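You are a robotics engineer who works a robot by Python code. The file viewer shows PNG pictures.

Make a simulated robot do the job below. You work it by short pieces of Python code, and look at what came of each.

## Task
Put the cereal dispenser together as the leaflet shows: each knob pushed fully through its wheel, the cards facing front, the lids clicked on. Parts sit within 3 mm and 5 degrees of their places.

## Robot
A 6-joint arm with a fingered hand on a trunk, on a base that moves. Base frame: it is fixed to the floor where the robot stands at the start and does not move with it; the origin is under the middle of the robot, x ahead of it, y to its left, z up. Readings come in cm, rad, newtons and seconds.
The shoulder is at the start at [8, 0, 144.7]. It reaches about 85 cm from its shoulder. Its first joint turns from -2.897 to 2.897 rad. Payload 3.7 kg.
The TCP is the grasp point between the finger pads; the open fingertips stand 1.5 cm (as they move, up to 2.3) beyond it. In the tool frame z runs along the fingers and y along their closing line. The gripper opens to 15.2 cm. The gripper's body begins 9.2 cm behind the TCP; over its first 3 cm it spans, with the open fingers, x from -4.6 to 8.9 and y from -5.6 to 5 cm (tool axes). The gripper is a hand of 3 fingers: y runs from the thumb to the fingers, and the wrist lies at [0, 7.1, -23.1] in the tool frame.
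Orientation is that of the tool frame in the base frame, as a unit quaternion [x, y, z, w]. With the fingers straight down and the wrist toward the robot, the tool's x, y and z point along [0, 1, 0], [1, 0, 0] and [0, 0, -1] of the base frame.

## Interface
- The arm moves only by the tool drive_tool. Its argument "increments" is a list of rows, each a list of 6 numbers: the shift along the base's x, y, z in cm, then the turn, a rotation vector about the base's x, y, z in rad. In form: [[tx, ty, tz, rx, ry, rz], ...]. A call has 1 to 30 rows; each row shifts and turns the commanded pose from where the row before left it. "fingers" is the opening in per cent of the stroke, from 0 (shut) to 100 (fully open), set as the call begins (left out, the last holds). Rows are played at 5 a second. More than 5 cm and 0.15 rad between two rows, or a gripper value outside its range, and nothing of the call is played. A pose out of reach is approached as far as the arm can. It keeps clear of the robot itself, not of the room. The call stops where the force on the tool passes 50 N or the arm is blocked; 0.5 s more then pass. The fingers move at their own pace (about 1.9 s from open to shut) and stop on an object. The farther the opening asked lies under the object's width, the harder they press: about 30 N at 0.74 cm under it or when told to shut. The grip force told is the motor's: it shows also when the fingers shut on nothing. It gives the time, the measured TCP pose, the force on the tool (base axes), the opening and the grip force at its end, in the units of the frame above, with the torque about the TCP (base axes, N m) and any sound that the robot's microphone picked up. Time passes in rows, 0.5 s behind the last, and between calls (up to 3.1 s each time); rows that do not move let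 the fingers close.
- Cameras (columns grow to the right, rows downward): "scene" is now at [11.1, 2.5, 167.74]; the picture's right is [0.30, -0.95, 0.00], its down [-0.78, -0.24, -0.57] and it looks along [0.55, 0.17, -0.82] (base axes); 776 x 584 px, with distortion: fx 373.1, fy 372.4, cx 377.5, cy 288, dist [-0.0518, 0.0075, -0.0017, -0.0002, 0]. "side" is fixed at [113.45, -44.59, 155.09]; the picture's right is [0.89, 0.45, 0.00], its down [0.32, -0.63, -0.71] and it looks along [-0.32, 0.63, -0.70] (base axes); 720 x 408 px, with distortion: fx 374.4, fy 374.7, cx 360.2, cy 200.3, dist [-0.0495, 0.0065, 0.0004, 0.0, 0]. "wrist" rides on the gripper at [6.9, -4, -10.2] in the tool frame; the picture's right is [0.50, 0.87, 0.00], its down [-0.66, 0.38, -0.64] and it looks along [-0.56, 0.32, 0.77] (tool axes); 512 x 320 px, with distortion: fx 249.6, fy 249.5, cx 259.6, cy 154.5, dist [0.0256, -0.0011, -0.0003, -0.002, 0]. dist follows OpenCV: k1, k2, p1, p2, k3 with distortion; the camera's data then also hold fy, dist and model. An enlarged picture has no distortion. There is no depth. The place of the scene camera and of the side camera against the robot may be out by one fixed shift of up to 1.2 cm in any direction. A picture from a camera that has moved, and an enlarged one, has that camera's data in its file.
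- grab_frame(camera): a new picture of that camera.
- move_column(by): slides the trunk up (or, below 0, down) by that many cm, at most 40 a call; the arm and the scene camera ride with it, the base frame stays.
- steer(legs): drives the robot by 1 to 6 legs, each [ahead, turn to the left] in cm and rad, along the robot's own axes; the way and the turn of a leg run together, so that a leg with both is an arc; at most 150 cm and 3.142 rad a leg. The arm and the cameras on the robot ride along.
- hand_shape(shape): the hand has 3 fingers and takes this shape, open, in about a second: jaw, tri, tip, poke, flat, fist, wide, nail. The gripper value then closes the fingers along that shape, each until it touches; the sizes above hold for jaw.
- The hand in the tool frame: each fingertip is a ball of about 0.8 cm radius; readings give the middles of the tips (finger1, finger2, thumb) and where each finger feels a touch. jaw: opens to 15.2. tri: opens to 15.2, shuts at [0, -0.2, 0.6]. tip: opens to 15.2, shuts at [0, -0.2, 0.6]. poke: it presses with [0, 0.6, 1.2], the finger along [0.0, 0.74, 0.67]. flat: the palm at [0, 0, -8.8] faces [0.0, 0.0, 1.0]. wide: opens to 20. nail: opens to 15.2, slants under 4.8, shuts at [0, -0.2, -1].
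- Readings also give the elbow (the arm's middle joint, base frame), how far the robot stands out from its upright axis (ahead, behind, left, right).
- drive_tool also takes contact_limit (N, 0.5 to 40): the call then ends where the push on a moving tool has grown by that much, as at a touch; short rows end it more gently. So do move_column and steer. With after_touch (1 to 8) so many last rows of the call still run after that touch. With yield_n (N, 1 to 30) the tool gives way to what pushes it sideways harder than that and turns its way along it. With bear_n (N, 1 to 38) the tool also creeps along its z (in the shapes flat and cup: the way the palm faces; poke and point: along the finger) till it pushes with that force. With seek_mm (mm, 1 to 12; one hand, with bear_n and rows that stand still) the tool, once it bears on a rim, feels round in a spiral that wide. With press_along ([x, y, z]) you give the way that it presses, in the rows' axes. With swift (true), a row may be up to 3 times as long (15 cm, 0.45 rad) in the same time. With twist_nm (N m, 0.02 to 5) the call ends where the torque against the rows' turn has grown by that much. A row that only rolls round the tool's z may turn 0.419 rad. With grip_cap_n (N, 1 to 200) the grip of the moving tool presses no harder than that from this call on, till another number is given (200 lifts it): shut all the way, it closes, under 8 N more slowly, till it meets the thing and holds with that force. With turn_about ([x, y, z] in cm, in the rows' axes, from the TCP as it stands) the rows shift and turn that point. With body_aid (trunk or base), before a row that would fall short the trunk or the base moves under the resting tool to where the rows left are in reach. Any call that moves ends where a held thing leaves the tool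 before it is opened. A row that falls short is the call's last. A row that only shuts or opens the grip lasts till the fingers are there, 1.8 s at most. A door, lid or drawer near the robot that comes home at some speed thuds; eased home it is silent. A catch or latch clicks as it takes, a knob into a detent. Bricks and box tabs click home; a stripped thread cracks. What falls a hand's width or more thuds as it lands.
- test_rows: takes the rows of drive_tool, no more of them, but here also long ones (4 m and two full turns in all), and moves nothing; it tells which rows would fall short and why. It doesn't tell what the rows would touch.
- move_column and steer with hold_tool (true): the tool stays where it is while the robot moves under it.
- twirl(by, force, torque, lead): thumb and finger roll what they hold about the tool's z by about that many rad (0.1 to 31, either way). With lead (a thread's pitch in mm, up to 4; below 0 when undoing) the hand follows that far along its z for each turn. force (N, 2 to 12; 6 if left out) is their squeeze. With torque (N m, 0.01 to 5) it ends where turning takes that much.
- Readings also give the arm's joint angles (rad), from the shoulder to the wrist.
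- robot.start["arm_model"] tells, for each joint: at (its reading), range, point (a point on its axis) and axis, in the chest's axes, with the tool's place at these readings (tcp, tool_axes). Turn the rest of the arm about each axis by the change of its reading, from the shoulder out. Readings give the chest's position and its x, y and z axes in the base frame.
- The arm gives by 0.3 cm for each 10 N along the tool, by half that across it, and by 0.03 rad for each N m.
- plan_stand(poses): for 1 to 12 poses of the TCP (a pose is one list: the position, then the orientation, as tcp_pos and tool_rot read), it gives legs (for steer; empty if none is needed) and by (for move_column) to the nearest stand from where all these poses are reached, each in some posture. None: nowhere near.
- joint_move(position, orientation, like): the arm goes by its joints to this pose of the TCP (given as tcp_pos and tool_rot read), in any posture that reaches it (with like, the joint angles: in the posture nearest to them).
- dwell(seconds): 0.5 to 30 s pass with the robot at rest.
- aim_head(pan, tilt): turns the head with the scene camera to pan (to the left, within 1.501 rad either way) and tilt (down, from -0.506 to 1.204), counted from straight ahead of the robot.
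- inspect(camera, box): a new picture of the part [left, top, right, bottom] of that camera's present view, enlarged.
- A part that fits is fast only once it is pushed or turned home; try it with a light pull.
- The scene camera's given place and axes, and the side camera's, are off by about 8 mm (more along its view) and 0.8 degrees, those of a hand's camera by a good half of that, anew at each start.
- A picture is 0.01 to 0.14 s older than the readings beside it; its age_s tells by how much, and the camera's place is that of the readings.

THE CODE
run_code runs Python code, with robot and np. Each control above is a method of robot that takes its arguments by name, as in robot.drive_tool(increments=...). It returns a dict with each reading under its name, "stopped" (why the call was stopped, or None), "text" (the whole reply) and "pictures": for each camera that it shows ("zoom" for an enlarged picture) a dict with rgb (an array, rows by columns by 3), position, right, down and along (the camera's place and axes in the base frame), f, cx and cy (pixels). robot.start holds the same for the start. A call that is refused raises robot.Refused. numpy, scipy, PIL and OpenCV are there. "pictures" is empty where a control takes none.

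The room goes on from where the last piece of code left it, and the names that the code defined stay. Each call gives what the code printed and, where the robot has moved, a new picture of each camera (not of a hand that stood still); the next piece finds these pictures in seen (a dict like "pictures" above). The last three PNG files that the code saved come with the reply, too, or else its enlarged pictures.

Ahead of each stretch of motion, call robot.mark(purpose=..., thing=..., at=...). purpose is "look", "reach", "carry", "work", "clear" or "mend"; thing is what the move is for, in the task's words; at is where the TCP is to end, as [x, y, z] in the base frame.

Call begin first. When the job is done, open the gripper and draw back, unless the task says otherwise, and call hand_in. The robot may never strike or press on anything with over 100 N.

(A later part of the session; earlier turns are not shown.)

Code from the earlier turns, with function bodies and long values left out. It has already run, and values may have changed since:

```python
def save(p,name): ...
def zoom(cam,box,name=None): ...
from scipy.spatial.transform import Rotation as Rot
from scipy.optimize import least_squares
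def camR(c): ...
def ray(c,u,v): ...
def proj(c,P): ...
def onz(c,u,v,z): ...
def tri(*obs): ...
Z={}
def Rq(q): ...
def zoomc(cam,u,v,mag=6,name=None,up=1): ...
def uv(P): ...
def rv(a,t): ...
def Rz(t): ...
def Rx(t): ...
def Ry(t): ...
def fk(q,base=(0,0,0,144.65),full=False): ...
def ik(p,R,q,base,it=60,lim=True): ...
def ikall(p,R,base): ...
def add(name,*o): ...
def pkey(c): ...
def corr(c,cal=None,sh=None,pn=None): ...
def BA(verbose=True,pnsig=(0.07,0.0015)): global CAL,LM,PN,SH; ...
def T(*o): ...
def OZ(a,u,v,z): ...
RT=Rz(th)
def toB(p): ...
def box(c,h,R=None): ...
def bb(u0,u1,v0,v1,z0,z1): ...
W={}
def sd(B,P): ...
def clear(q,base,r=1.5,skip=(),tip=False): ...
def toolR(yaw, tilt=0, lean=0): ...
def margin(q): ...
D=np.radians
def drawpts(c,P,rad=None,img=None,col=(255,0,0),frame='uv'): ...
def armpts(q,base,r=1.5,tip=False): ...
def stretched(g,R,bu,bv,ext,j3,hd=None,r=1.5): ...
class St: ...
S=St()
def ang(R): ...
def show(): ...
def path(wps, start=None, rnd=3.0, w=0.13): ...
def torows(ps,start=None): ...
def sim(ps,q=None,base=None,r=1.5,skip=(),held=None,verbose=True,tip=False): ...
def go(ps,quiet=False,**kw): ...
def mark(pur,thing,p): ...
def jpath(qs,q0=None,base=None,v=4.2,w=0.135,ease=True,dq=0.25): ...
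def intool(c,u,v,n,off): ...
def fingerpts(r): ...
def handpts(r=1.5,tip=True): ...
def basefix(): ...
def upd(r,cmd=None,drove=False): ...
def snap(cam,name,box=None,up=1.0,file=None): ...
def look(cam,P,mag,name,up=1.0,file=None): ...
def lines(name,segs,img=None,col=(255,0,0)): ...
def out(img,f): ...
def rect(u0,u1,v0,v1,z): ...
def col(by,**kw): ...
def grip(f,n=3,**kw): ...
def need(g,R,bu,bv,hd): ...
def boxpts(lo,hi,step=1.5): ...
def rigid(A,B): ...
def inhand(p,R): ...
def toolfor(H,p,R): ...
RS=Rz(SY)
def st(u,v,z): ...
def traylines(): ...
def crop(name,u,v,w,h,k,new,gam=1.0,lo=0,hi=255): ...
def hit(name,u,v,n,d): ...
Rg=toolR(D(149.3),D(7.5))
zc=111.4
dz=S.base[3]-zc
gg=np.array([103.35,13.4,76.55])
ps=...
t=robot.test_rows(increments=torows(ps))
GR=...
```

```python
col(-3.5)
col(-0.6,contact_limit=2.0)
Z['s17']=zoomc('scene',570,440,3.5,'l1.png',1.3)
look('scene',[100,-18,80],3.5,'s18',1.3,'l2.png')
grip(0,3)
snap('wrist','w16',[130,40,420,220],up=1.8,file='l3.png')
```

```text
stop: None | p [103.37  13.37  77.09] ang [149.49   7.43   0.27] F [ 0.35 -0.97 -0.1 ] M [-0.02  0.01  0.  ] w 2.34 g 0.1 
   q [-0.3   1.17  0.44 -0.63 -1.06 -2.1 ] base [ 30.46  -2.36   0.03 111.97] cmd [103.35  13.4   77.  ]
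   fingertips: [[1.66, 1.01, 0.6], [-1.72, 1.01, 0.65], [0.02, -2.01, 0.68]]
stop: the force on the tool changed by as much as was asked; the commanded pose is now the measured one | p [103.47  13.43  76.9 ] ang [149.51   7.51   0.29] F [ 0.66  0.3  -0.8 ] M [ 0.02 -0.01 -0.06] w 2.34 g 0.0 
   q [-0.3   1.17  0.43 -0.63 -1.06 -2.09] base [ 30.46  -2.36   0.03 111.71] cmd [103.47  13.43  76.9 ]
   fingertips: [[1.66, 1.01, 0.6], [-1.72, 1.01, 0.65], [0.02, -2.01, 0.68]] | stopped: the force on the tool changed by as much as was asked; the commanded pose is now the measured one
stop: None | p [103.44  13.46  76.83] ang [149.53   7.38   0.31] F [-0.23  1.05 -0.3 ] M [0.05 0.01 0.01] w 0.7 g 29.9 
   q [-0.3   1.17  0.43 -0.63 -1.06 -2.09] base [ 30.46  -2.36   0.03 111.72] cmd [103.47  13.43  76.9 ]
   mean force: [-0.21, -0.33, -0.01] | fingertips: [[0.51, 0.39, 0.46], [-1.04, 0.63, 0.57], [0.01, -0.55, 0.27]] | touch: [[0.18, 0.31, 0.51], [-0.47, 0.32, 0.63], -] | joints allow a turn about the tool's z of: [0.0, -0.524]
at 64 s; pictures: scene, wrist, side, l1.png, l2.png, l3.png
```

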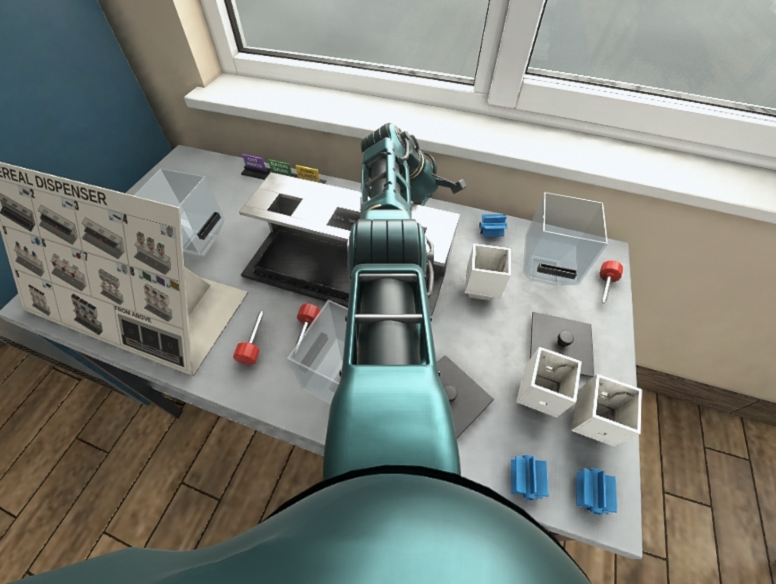

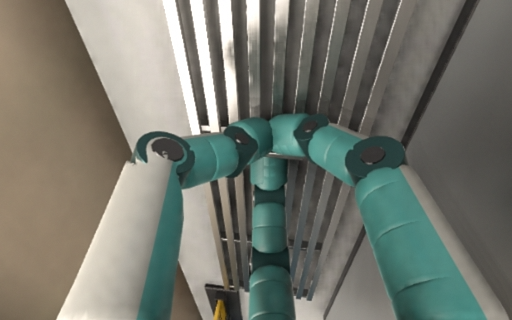

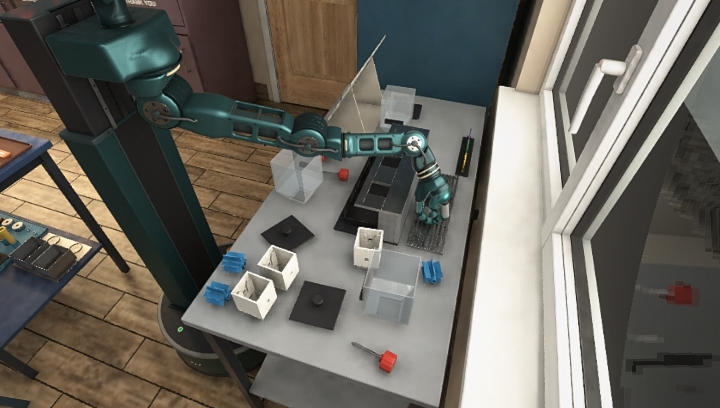

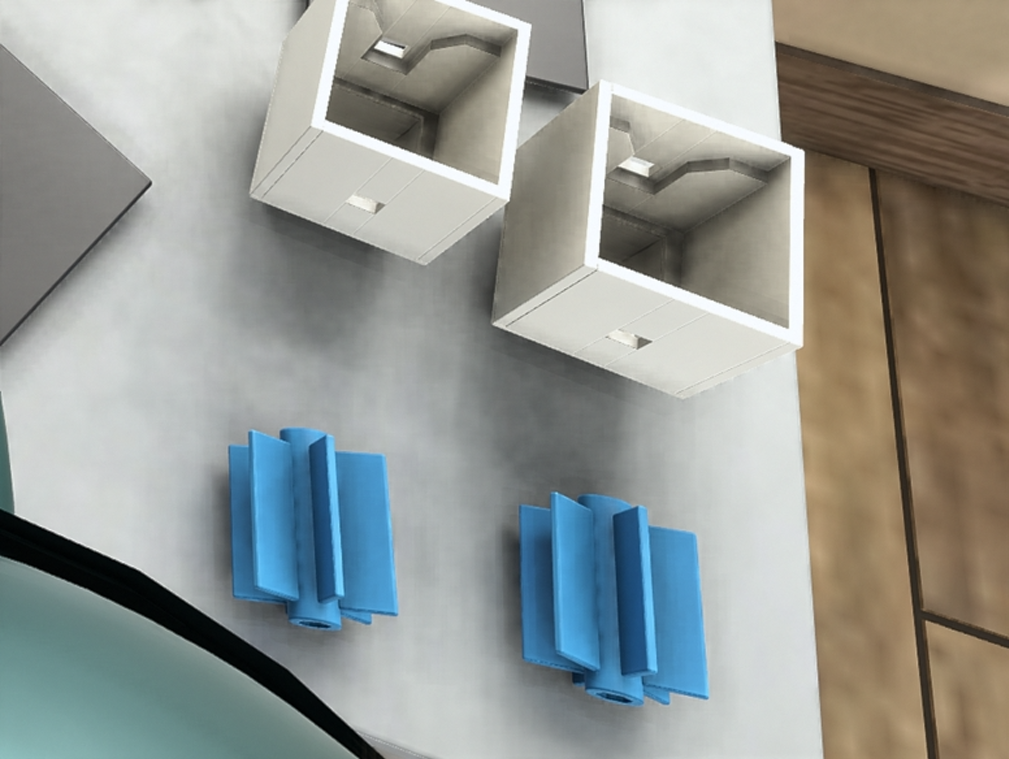

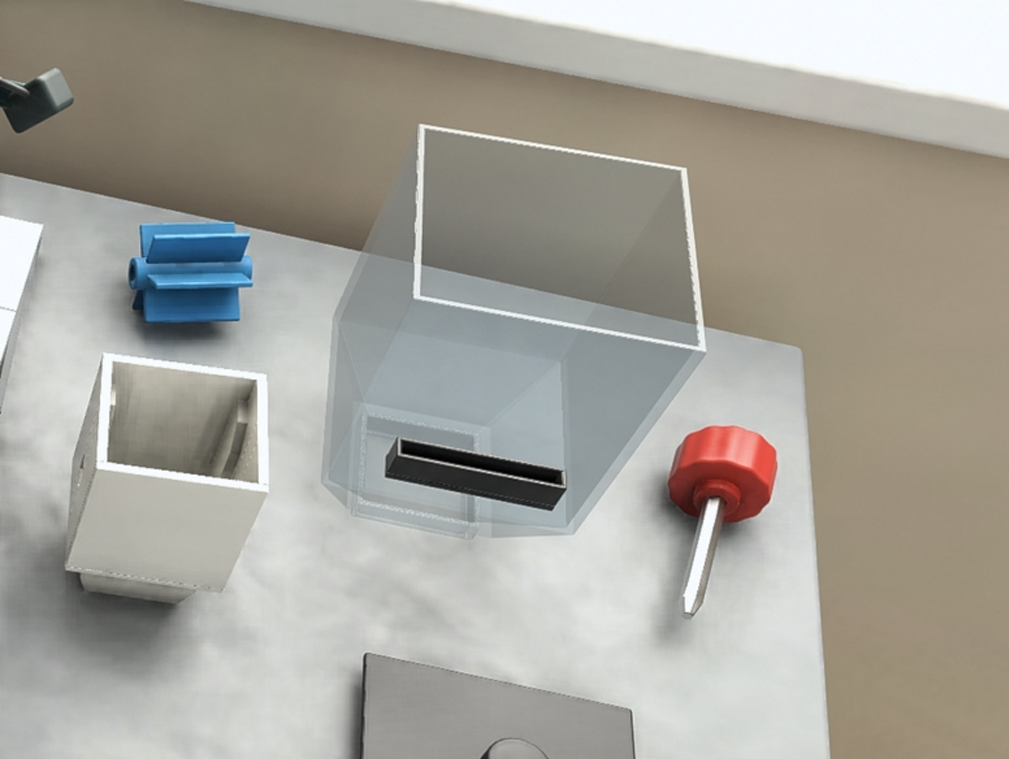

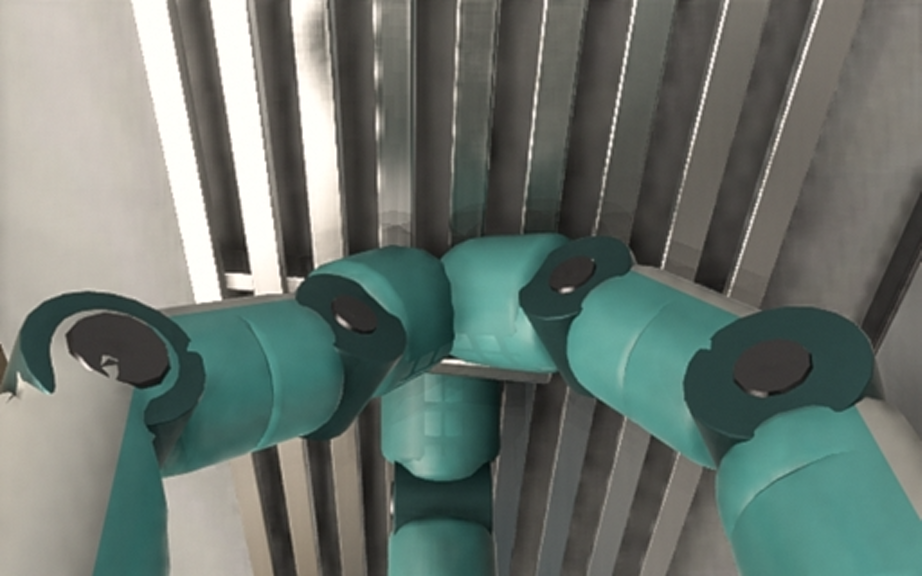

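```python
mark('carry','grate',[80,16.3,80])
pG=(S.p.copy(),S.R.copy())
col(3.0)
def grl(dz): return [np.array(g_)+[0,0,dz] for g_ in GR]
snap('wrist','w16',None,up=1.8); out(lines('w16',grl(S.p[2]-pG[0][2])),'l1.png')
look('side',[103,19,78],3.5,'h9',1.3); out(lines('h9',grl(S.p[2]-pG[0][2])),'l2.png')
```

```text
stop: None | p [103.35  13.4   79.81] ang [149.56   7.41  -0.05] F [-0.39  0.06 -2.  ] M [-0.13  0.    0.01] w 0.71 g 29.8 
   q [-0.3   1.17  0.44 -0.63 -1.07 -2.1 ] base [ 30.46  -2.36   0.03 114.72] cmd [103.47  13.43  79.9 ]
   fingertips: [[0.51, 0.39, 0.46], [-1.04, 0.63, 0.57], [0.01, -0.55, 0.27]] | touch: [-, [-0.54, 0.43, 0.62], -]
at 65 s; pictures: scene, wrist, side, l1.png, l2.png
```

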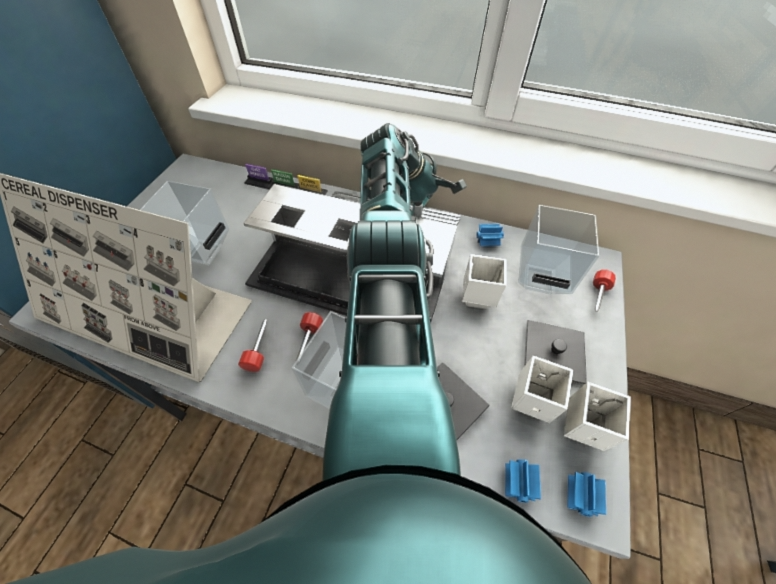

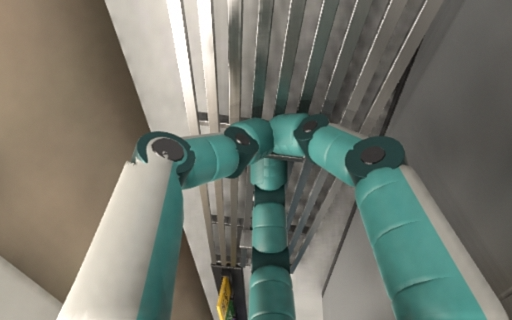

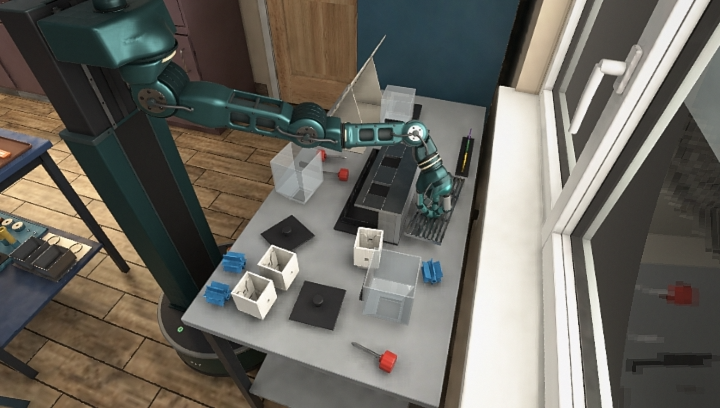

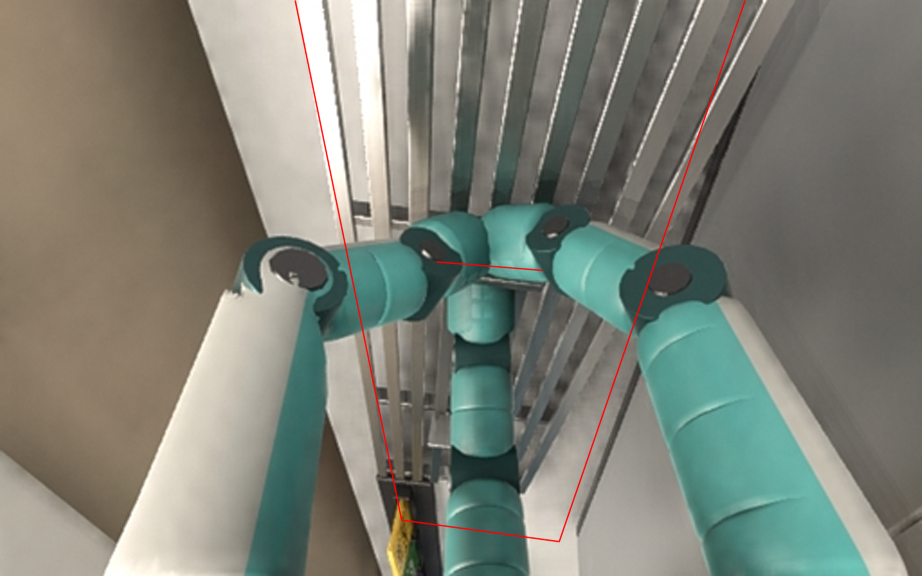

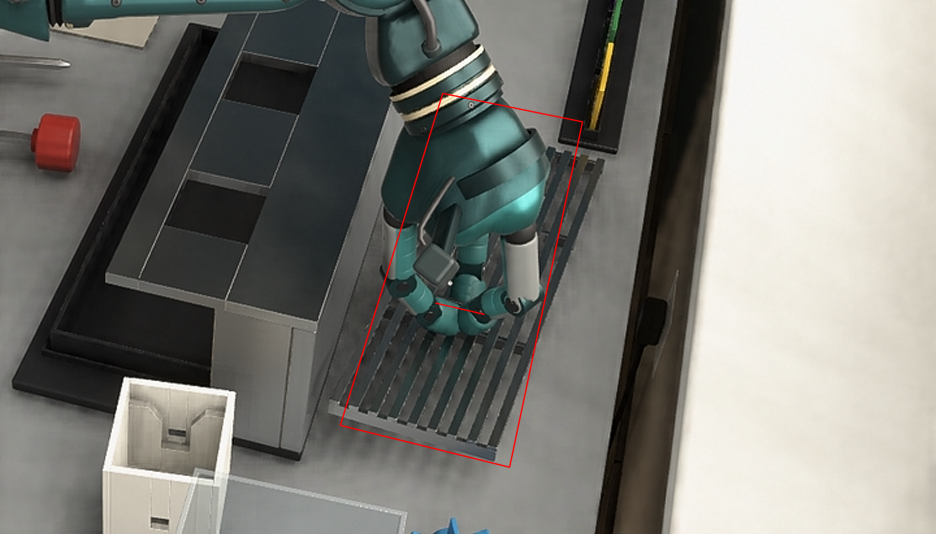

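```python
col(4.0)
snap('wrist','w16',None,up=1.8); out(lines('w16',grl(S.p[2]-pG[0][2])),'l1.png')
look('side',[103,19,80],3.5,'h9',1.3); out(lines('h9',grl(S.p[2]-pG[0][2])),'l2.png')
```

```text
stop: None | p [103.37  13.38  83.89] ang [149.53   7.39  -0.03] F [-1.07 -0.33 -1.8 ] M [-0.14  0.01 -0.04] w 0.71 g 29.6 
   q [-0.3   1.17  0.43 -0.64 -1.06 -2.09] base [ 30.47  -2.36   0.03 118.84] cmd [103.47  13.43  83.9 ]
   fingertips: [[0.51, 0.39, 0.46], [-1.04, 0.63, 0.57], [0.01, -0.55, 0.27]] | touch: [-, [-0.59, 0.46, 0.64], -]
at 67 s; pictures: scene, wrist, side, l1.png, l2.png
```

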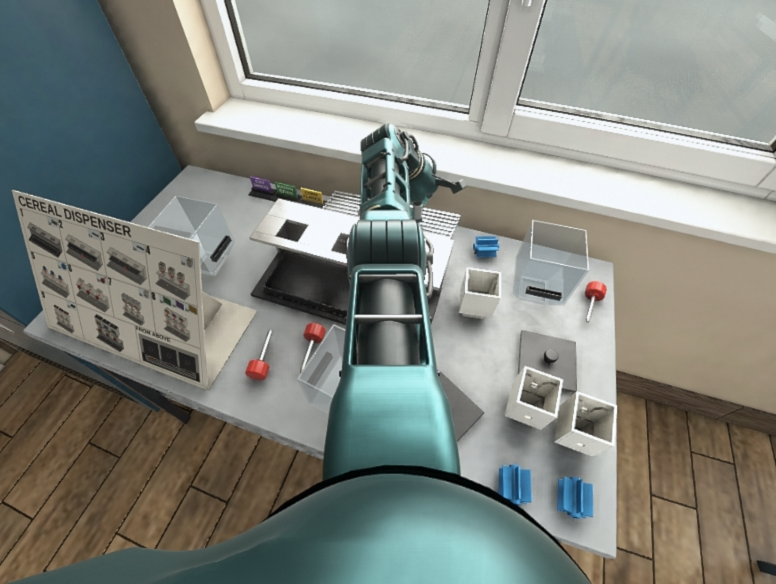

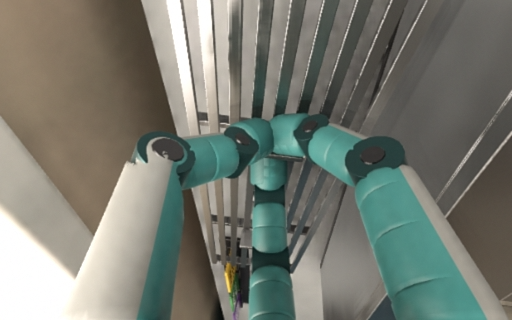

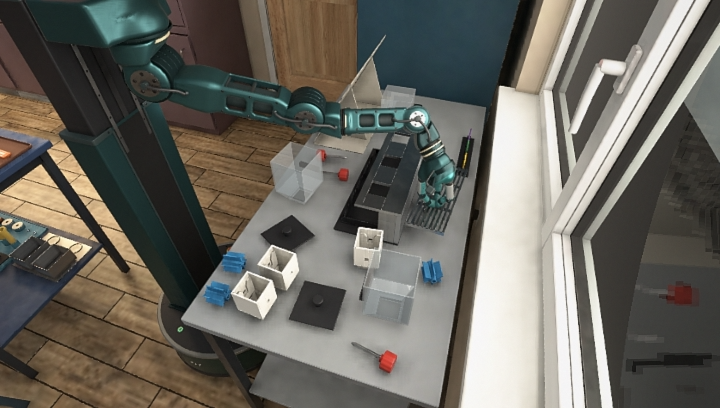

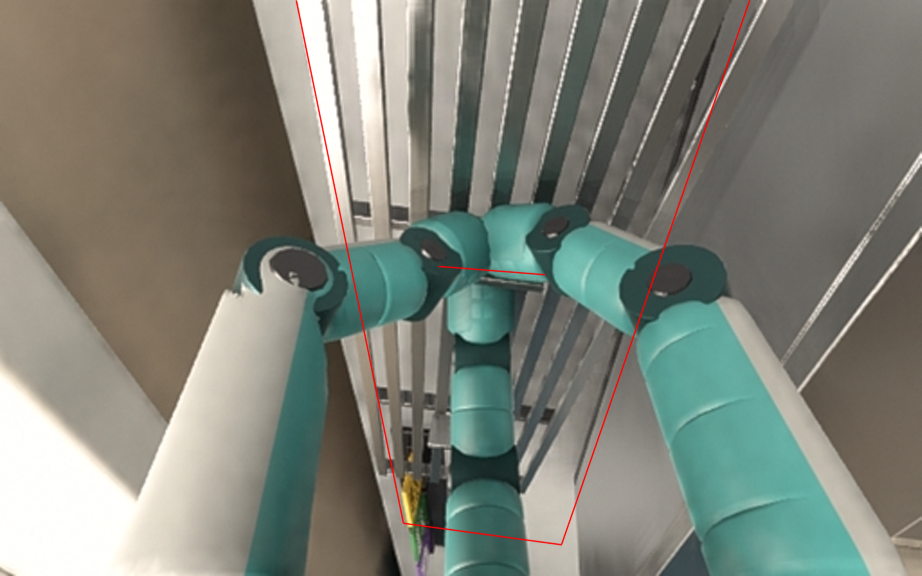

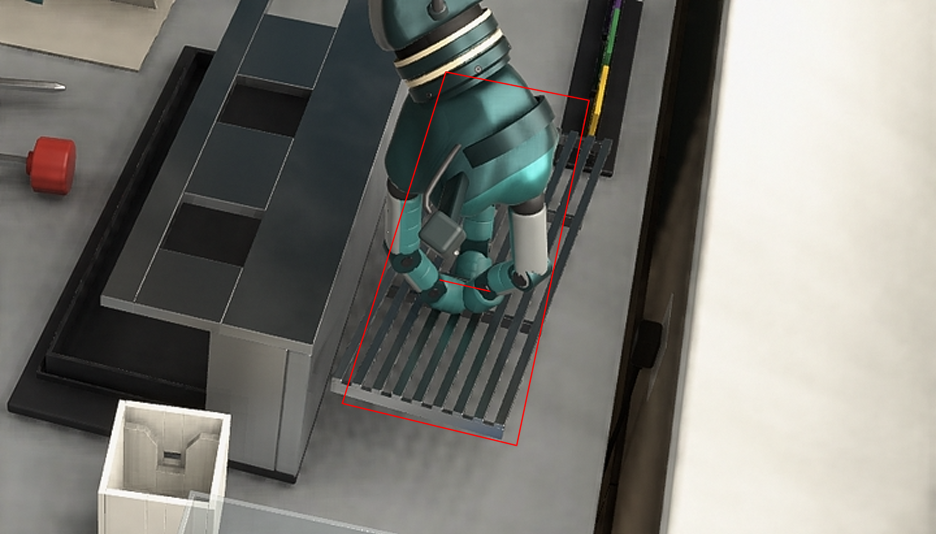

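```python
col(15.0)
snap('wrist','w16',None,up=1.8,file='l1.png')
look('side',S.p+[0,6,-3],3.5,'h9',1.3,'l2.png')
look('scene',S.p+[0,6,-3],3.5,'s19',1.3,'l3.png')
```

```text
stop: None | p [103.43  13.43  98.83] ang [149.53   7.47   0.  ] F [ 0.08  0.49 -1.6 ] M [-0.13  0.   -0.04] w 0.7 g 30.5 
   q [-0.3   1.17  0.43 -0.64 -1.06 -2.09] base [ 30.47  -2.36   0.03 133.7 ] cmd [103.47  13.43  98.9 ]
   fingertips: [[0.51, 0.39, 0.46], [-1.04, 0.63, 0.57], [0.01, -0.55, 0.27]] | touch: [-, [-0.6, 0.46, 0.6], -]
at 69 s; pictures: scene, wrist, side, l1.png, l2.png, l3.png
```

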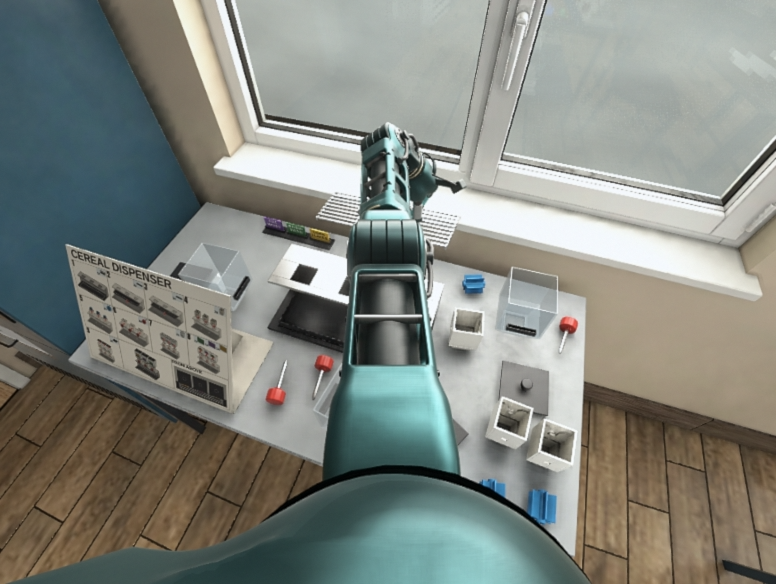

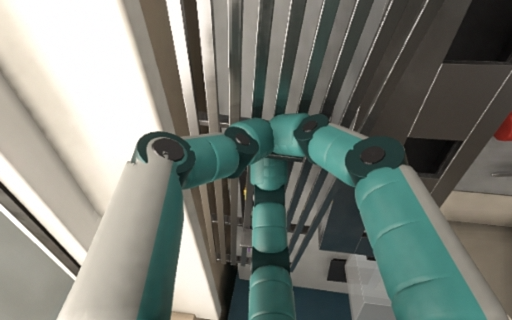

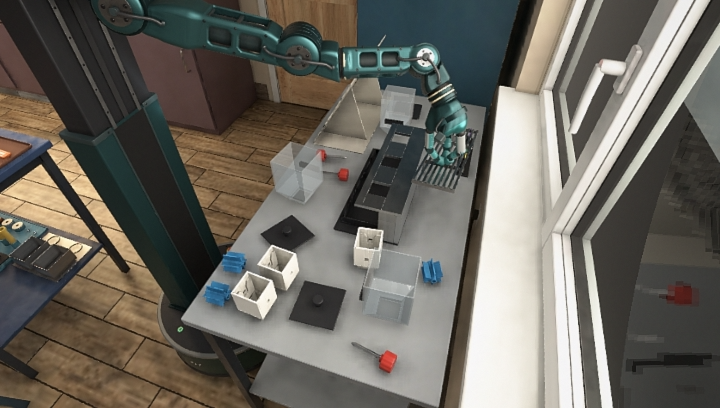

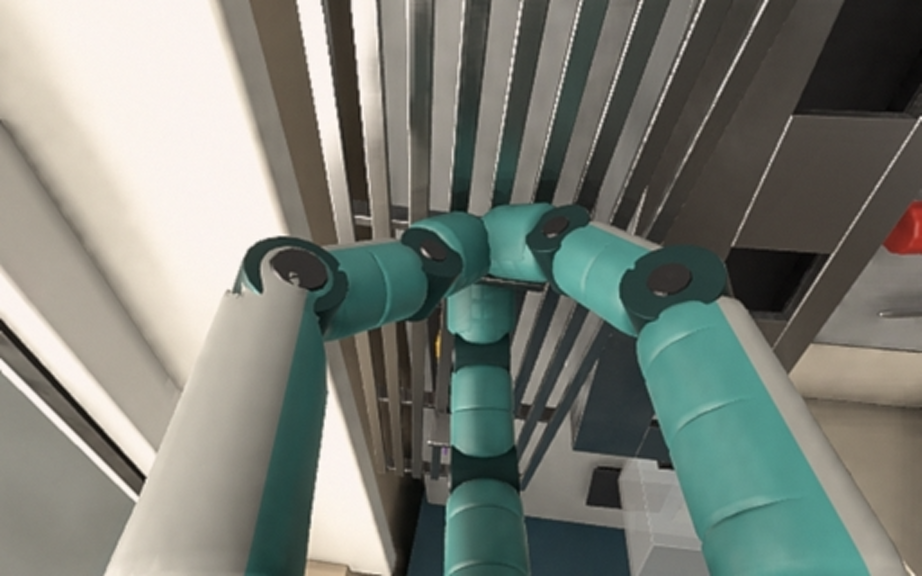

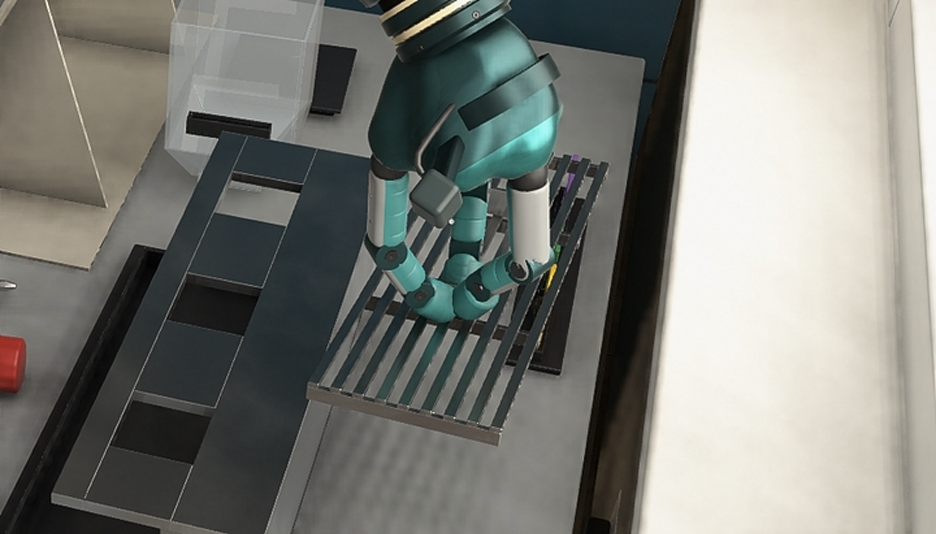

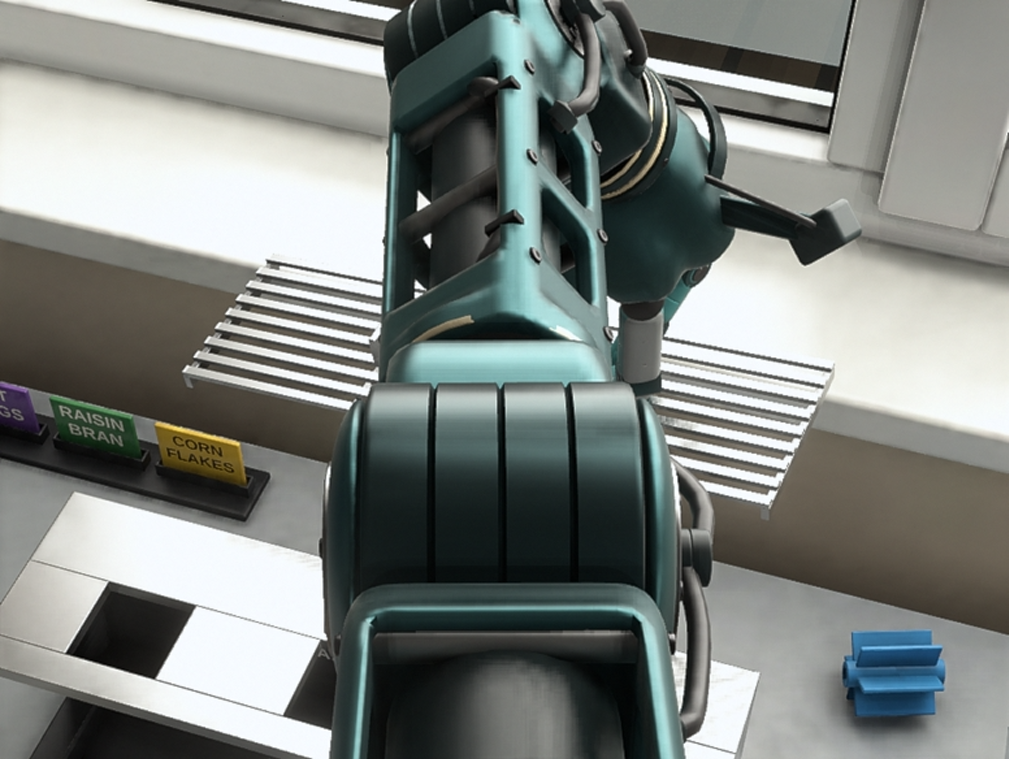

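```python
def fitpose(obs,p0,R0,prior=None,rep=True):
    cs={o[0]:corr(Z[o[0]]) for o in obs}
    def f(x):
        R=Rot.from_rotvec(x[3:]).as_matrix()@R0; r=[]
        for n,u,v,m in obs:
            P=RT@(p0+x[:3]+R@np.array(m,float)); r.append(proj(cs[n],P)[0]-[u,v])
        r=np.concatenate(r)
        return r if prior is None else np.r_[r,1.5*x/np.array(prior)]
    p0=np.array(p0,float); s=least_squares(f,np.zeros(6),loss='soft_l1',f_scale=2)
    R=Rot.from_rotvec(s.x[3:]).as_matrix()@R0
    if rep: print('fit',p0+s.x[:3],'rpy',Rot.from_matrix(R).as_euler('xyz',degrees=True),'res',np.round(np.hypot(*s.fun[:2*len(obs)].reshape(-1,2).T),1))
    return p0+s.x[:3],R
a,b,h=5.085,16.585,0.95
gFR,gBR,gFL,gBL=[-a,-b,h],[a,-b,h],[-a,b,h],[a,b,h]
pg,Rgr=fitpose([('h9',308,383,gFR),('h9',502,428,gBR),('h9',307,398,[-a,-b,0]),('h9',499,446,[a,-b,0]),('h9',608,163,gBL),('s19',183,371,gFL),('s19',268,256,gBL),('s19',834,363,gBR),('s19',771,502,gFR)],[103.4,19.9,95],np.eye(3))
H=inhand(pg,Rgr); print(H[0],ang(toolfor(H,[0,0,0],RS)[1]))
GRP=H[0]+boxpts([-a,-b,0],[a,b,h],1.0)@H[1].T
for pit in (0,5,8,12):
    for uc in (80,80.5,81,81.5):
        Ro=RS@Ry(D(-pit)); zc=77.1+(uc-78.95)*np.tan(D(pit)); p,R=toolfor(H,[uc,22.85,zc+0.1],Ro); q,ok=ik(p,R,[-0.5,.3,1.3,-.7,-1.1,-1.9],S.base)
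        print(pit,uc,p,ang(R),ok,clear(q,S.base,[.7,1.25,.6],('table','plate','tray'),True),clear(q,S.base,2.0,('table','plate','tray'),True))
```

```text
fit [103.97  19.84  95.32] rpy [-7.42 -1.95 -5.54] res [1.5 2.6 1.1 0.3 1.  2.1 2.3 1.5 2.7]
[-5.56  3.18  3.56] [154.87   5.51   8.12]
0 80 [80.18 16.02 79.85] [154.87   5.51   8.12] True (-0.77, 'shelf') (-1.03, 'shelf')
0 80.5 [80.68 16.02 79.85] [154.87   5.51   8.12] True (-1.27, 'shelf') (-1.53, 'shelf')
0 81 [81.18 16.02 79.85] [154.87   5.51   8.12] True (-1.59, 'shelf') (-1.58, 'shelf')
0 81.5 [81.68 16.02 79.85] [154.87   5.51   8.12] True (-1.59, 'shelf') (-1.58, 'shelf')
5 80 [79.95 16.03 79.95] [155.59  10.46   8.2 ] True (-0.3, 'shelf') (-0.65, 'shelf')
5 80.5 [80.45 16.03 80.  ] [155.59  10.46   8.2 ] True (-0.71, 'shelf') (-0.84, 'shelf')
5 81 [80.95 16.03 80.04] [155.59  10.46   8.2 ] True (-0.93, 'shelf') (-1.14, 'shelf')
5 81.5 [81.45 16.03 80.08] [155.59  10.46   8.2 ] True (-1.13, 'shelf') (-1.1, 'shelf')
8 80 [79.81 16.03 80.  ] [156.02  13.43   8.28] True (0.05, 'shelf') (-0.35, 'shelf')
8 80.5 [80.31 16.03 80.07] [156.02  13.43   8.28] True (-0.45, 'shelf') (-0.85, 'shelf')
8 81 [80.81 16.03 80.14] [156.02  13.43   8.28] True (-0.95, 'shelf') (-1.15, 'shelf')
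8 81.5 [81.31 16.03 80.21] [156.02  13.43   8.28] True (-1.15, 'shelf') (-1.22, 'shelf')
12 80 [79.62 16.03 80.06] [156.63  17.39   8.42] True (0.46, 'shelf') (0.04, 'shelf')
12 80.5 [80.12 16.03 80.17] [156.63  17.39   8.42] True (0.06, 'shelf') (-0.26, 'shelf')
12 81 [80.62 16.03 80.27] [156.63  17.39   8.42] True (-0.38, 'shelf') (-0.76, 'shelf')
12 81.5 [81.12 16.03 80.38] [156.63  17.39   8.42] True (-0.88, 'shelf') (-1.26, 'shelf')
at 69 s; pictures: none, as the robot has not moved
```

```python
def fingerpts(r):
    k=r-3.1
    return [(3.4,-9.2),(5.6+(0.2 if k>0 else .5)*k,-4.2),(4.45+(0.65 if k>0 else .85)*k,-1.1),(r+.1,0.5)]
Ro=RS@Ry(D(-10))
wp=[(*toolfor(H,[88,21.5,93.5],Rz(D(-3))@Ry(D(-3))@Rx(D(-3))),4),(*toolfor(H,[77.2,22.85,91],RS@Ry(D(-4))),4),(*toolfor(H,[77.0,22.85,81.0],RS@Ry(D(-7))),3),(*toolfor(H,[79.6,22.85,79.7],Ro),1.2),(*toolfor(H,[80.0,22.85,78.2],Ro),1.0)]
ps=path(wp,rnd=2.5); q=S.q
for p,R in ps:
    q,ok=ik(p,R,q,S.base); Pw=p+GRP@R.T; print(p,ok,clear(q,S.base,[.7,1.25,.6],('plate','table','tray'),True),min((round(float(sd(B,Pw).min()),2),n) for n,B in W.items() if n not in('plate',)))
t=robot.test_rows(increments=torows(ps)); print(t['text'])
```

```text
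[101.51  13.61  98.6 ] True (10.98, 'shelf') (6.59, 'shelf')
[97.58 13.95 98.01] True (9.44, 'shelf') (5.93, 'shelf')
[93.65 14.3  97.41] True (8.8, 'shelf') (5.73, 'shelf')
[89.73 14.65 96.82] True (8.19, 'shelf') (5.52, 'shelf')
[85.85 15.04 96.01] True (7.37, 'shelf') (5.21, 'shelf')
[82.03 15.48 94.97] True (6.59, 'shelf') (4.85, 'shelf')
[78.4  15.89 93.78] True (6.75, 'shelf') (4.4, 'shelf')
[77.13 16.02 91.45] True (5.36, 'binA') (2.58, 'shelf')
[77.02 16.03 88.47] True (3.67, 'binA') (1.33, 'shelf')
[76.94 16.03 85.52] True (3.28, 'binA') (2.31, 'shelf')
[77.38 16.03 83.63] True (2.31, 'shelf') (2.26, 'K2')
[78.32 16.03 82.88] True (1.3, 'shelf') (1.4, 'K2')
[79.13 16.03 82.27] True (0.5, 'shelf') (0.81, 'K2')
[79.59 16.03 81.33] True (0.04, 'shelf') (0.86, 'K2')
[79.71 16.03 80.85] True (0.02, 'shelf') (0.85, 'K2')
every row is in reach
fingertips at the last pose, as now bent (base frame): [[75.9, 28.3, 80.2], [76.0, 29.8, 80.4], [76.7, 28.5, 80.7]]
at 69 s; pictures: scene, wrist, side
```

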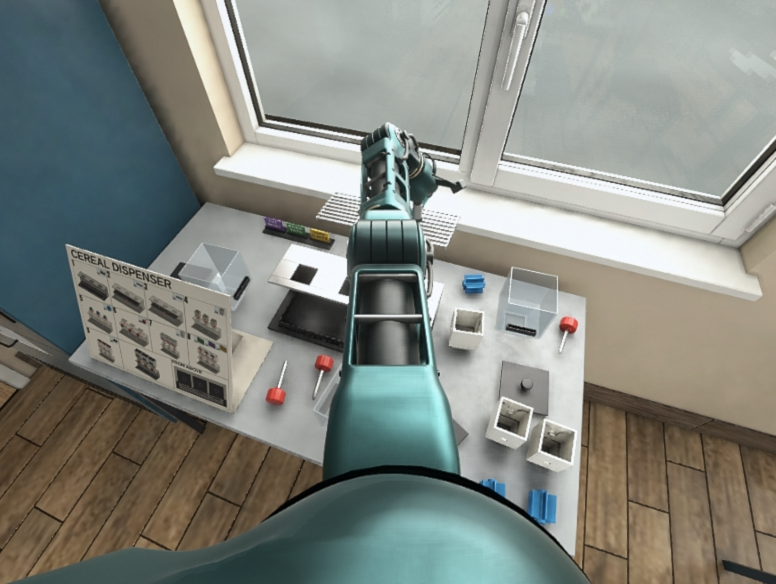

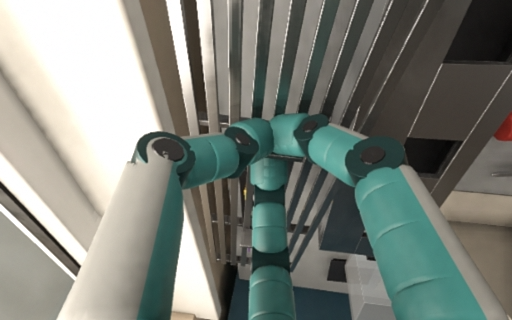

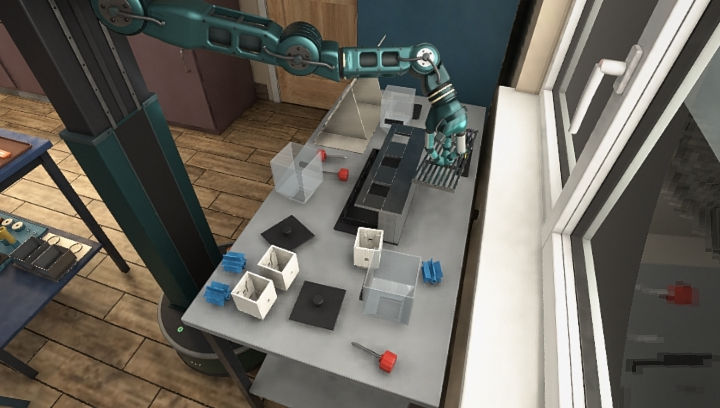

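```python
wp[3]=(*toolfor(H,[78.9,22.85,80.0],Ro),1.2); wp[4]=(*toolfor(H,[79.3,22.85,78.7],Ro),1.0)
ps=path(wp,rnd=2.5); go(ps)
def grlines(p,R): return [np.array(rect(-a,a,-b,b,z))@R.T+p for z in(h,)]
pp,RR=S.p+S.R@H[0],S.R@H[1]
snap('wrist','w16',None,up=1.8); out(lines('w16',grlines(pp,RR)),'l1.png')
look('side',[80,12,81],5,'h9',1.4); out(lines('h9',grlines(pp,RR)),'l2.png')
look('scene',[80,22,78],4,'s19',1.3); out(lines('s19',grlines(pp,RR)),'l3.png')
```

```text
stop: None | p [79.04 15.95 81.34] ang [156.31  15.22   8.11] F [-0.62 -0.71 -1.3 ] M [-0.13  0.06  0.03] w 0.69 g 30.2 
   q [-0.54  0.11  1.67 -0.66 -1.14 -1.97] base [ 30.48  -2.36   0.03 133.69] cmd [79.01 16.03 81.35]
   fingertips: [[0.51, 0.39, 0.46], [-1.0, 0.55, 0.69], [0.07, -0.52, 0.21]] | touch: [-, [-0.7, 0.43, 0.64], -] | joints allow a turn about the tool's z of: [1.571, -0.698]
at 73 s; pictures: scene, wrist, side, l1.png, l2.png, l3.png
```

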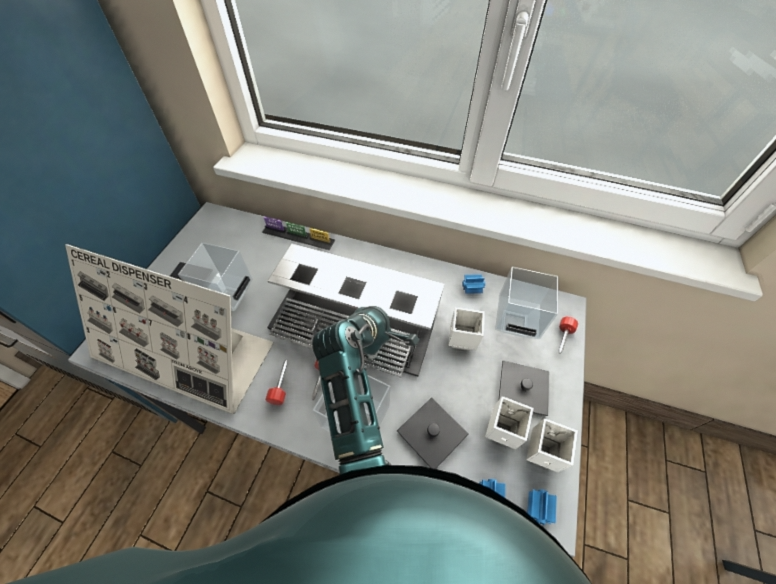

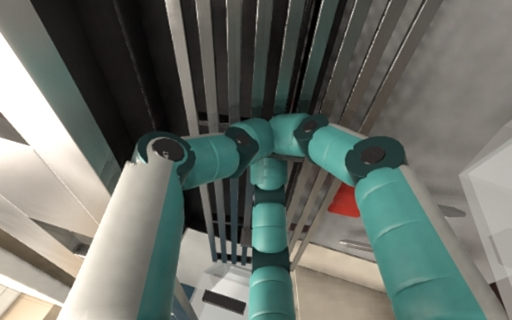

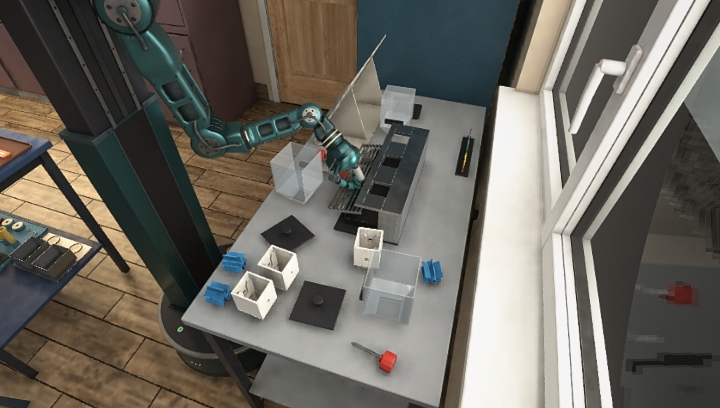

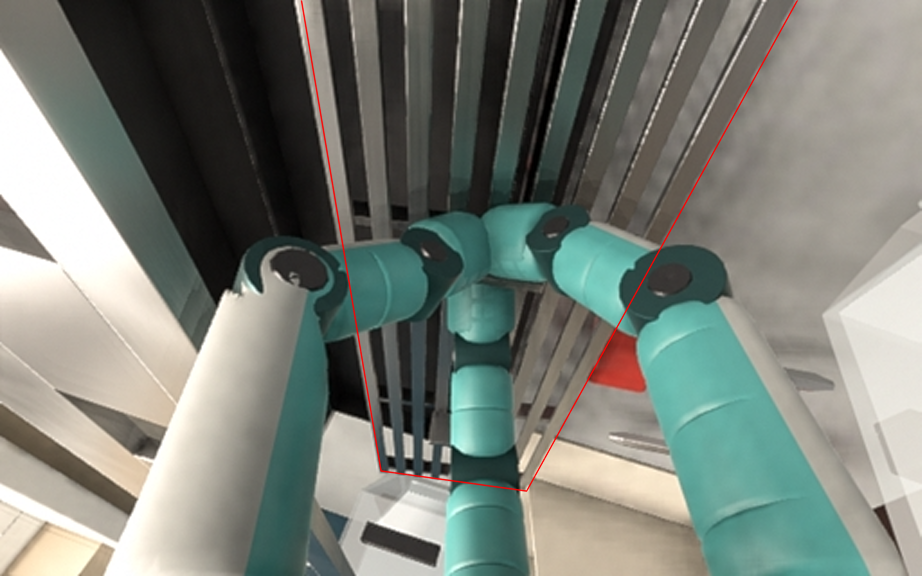

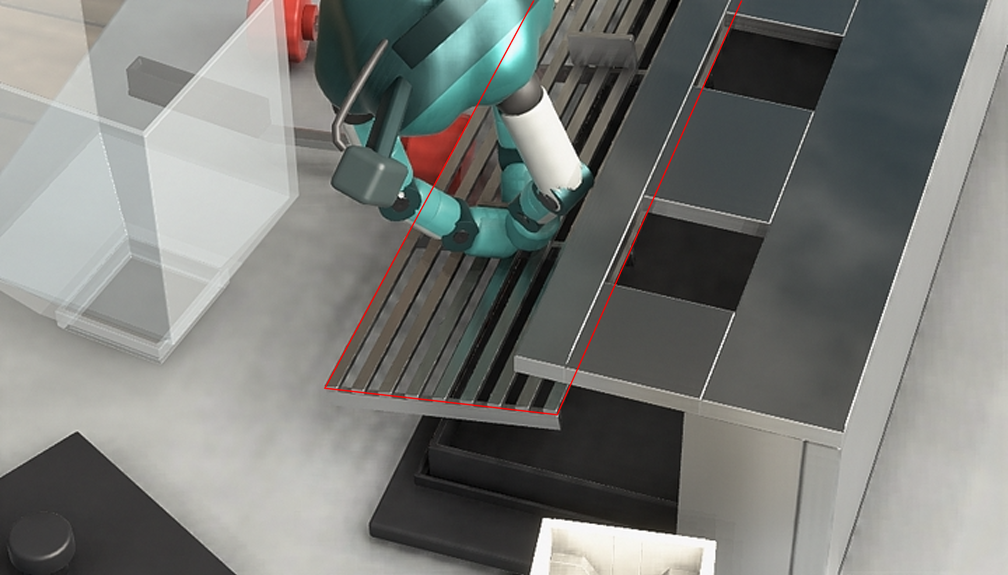

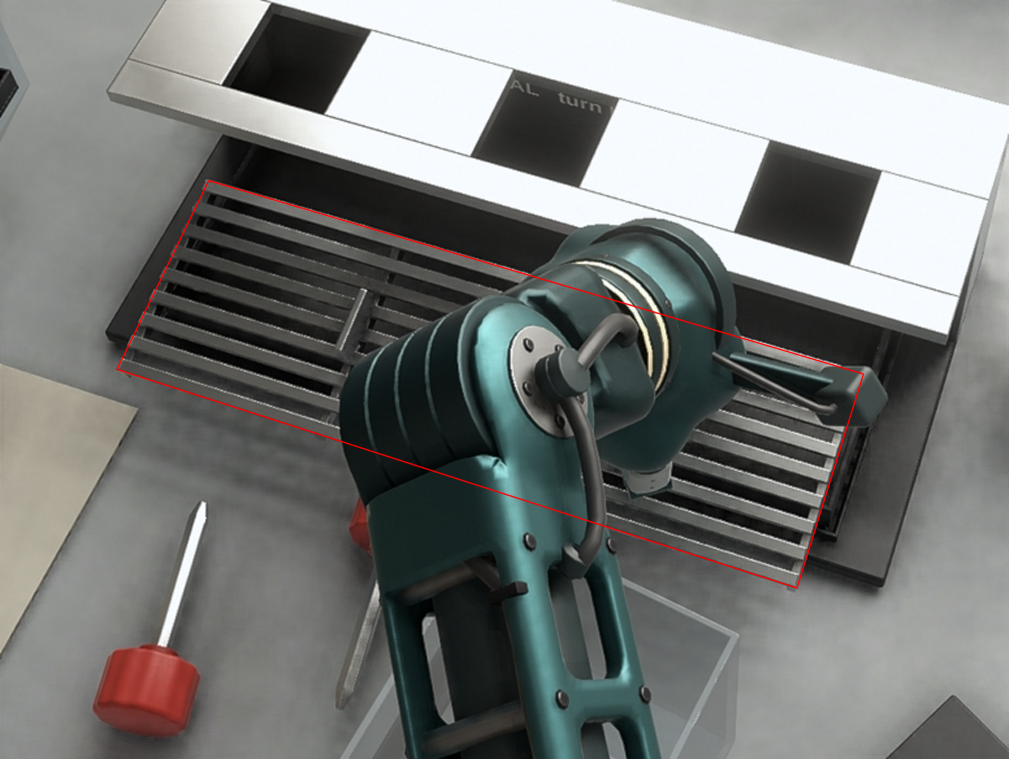

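```python
pg,Rgr=fitpose([('h9',326,387,gFR),('h9',560,410,gBR),('h9',559,430,[a,-b,0]),('h9',327,405,[-a,-b,0]),('w16',380,470,gBL),('s19',119,368,gFL),('s19',205,181,gBL),('s19',797,587,gFR)],pp,RR)
H=inhand(pg,Rgr)
print('tray FR',T(('h9',429,446),('s19',836,520)),'PIP disc',T(('h9',553,201),('w16',297,268)))
P,rad=handpts([.7,1.25,.6]); print((S.p+P@S.R.T)[[18,19,20,21,22]])
look('scene',[81,38,78],6,'s20',1.3); out(crop('s20',505,380,420,320,2.3,'c2',0.7,10,160),'l1.png')
look('scene',[81,7,78],6,'s21',1.3); out(crop('s21',505,380,420,320,2.3,'c3',0.7,10,160),'l2.png')
```

```text
fit [79.34 22.75 78.68] rpy [ -0.51 -10.43  -0.13] res [1.2 3.5 2.  3.  0.5 2.1 3.5 0.4]
tray FR (array([78.58,  5.72, 77.1 ]), [0.21, 0.21]) PIP disc (array([81.8 , 12.77, 85.71]), [0.03, 0.03])
[[79.63 13.23 90.74]
 [80.16 13.3  89.59]
 [80.7  13.36 88.44]
 [81.24 13.43 87.29]
 [81.78 13.5  86.14]]
at 73 s; pictures: l1.png, l2.png
```

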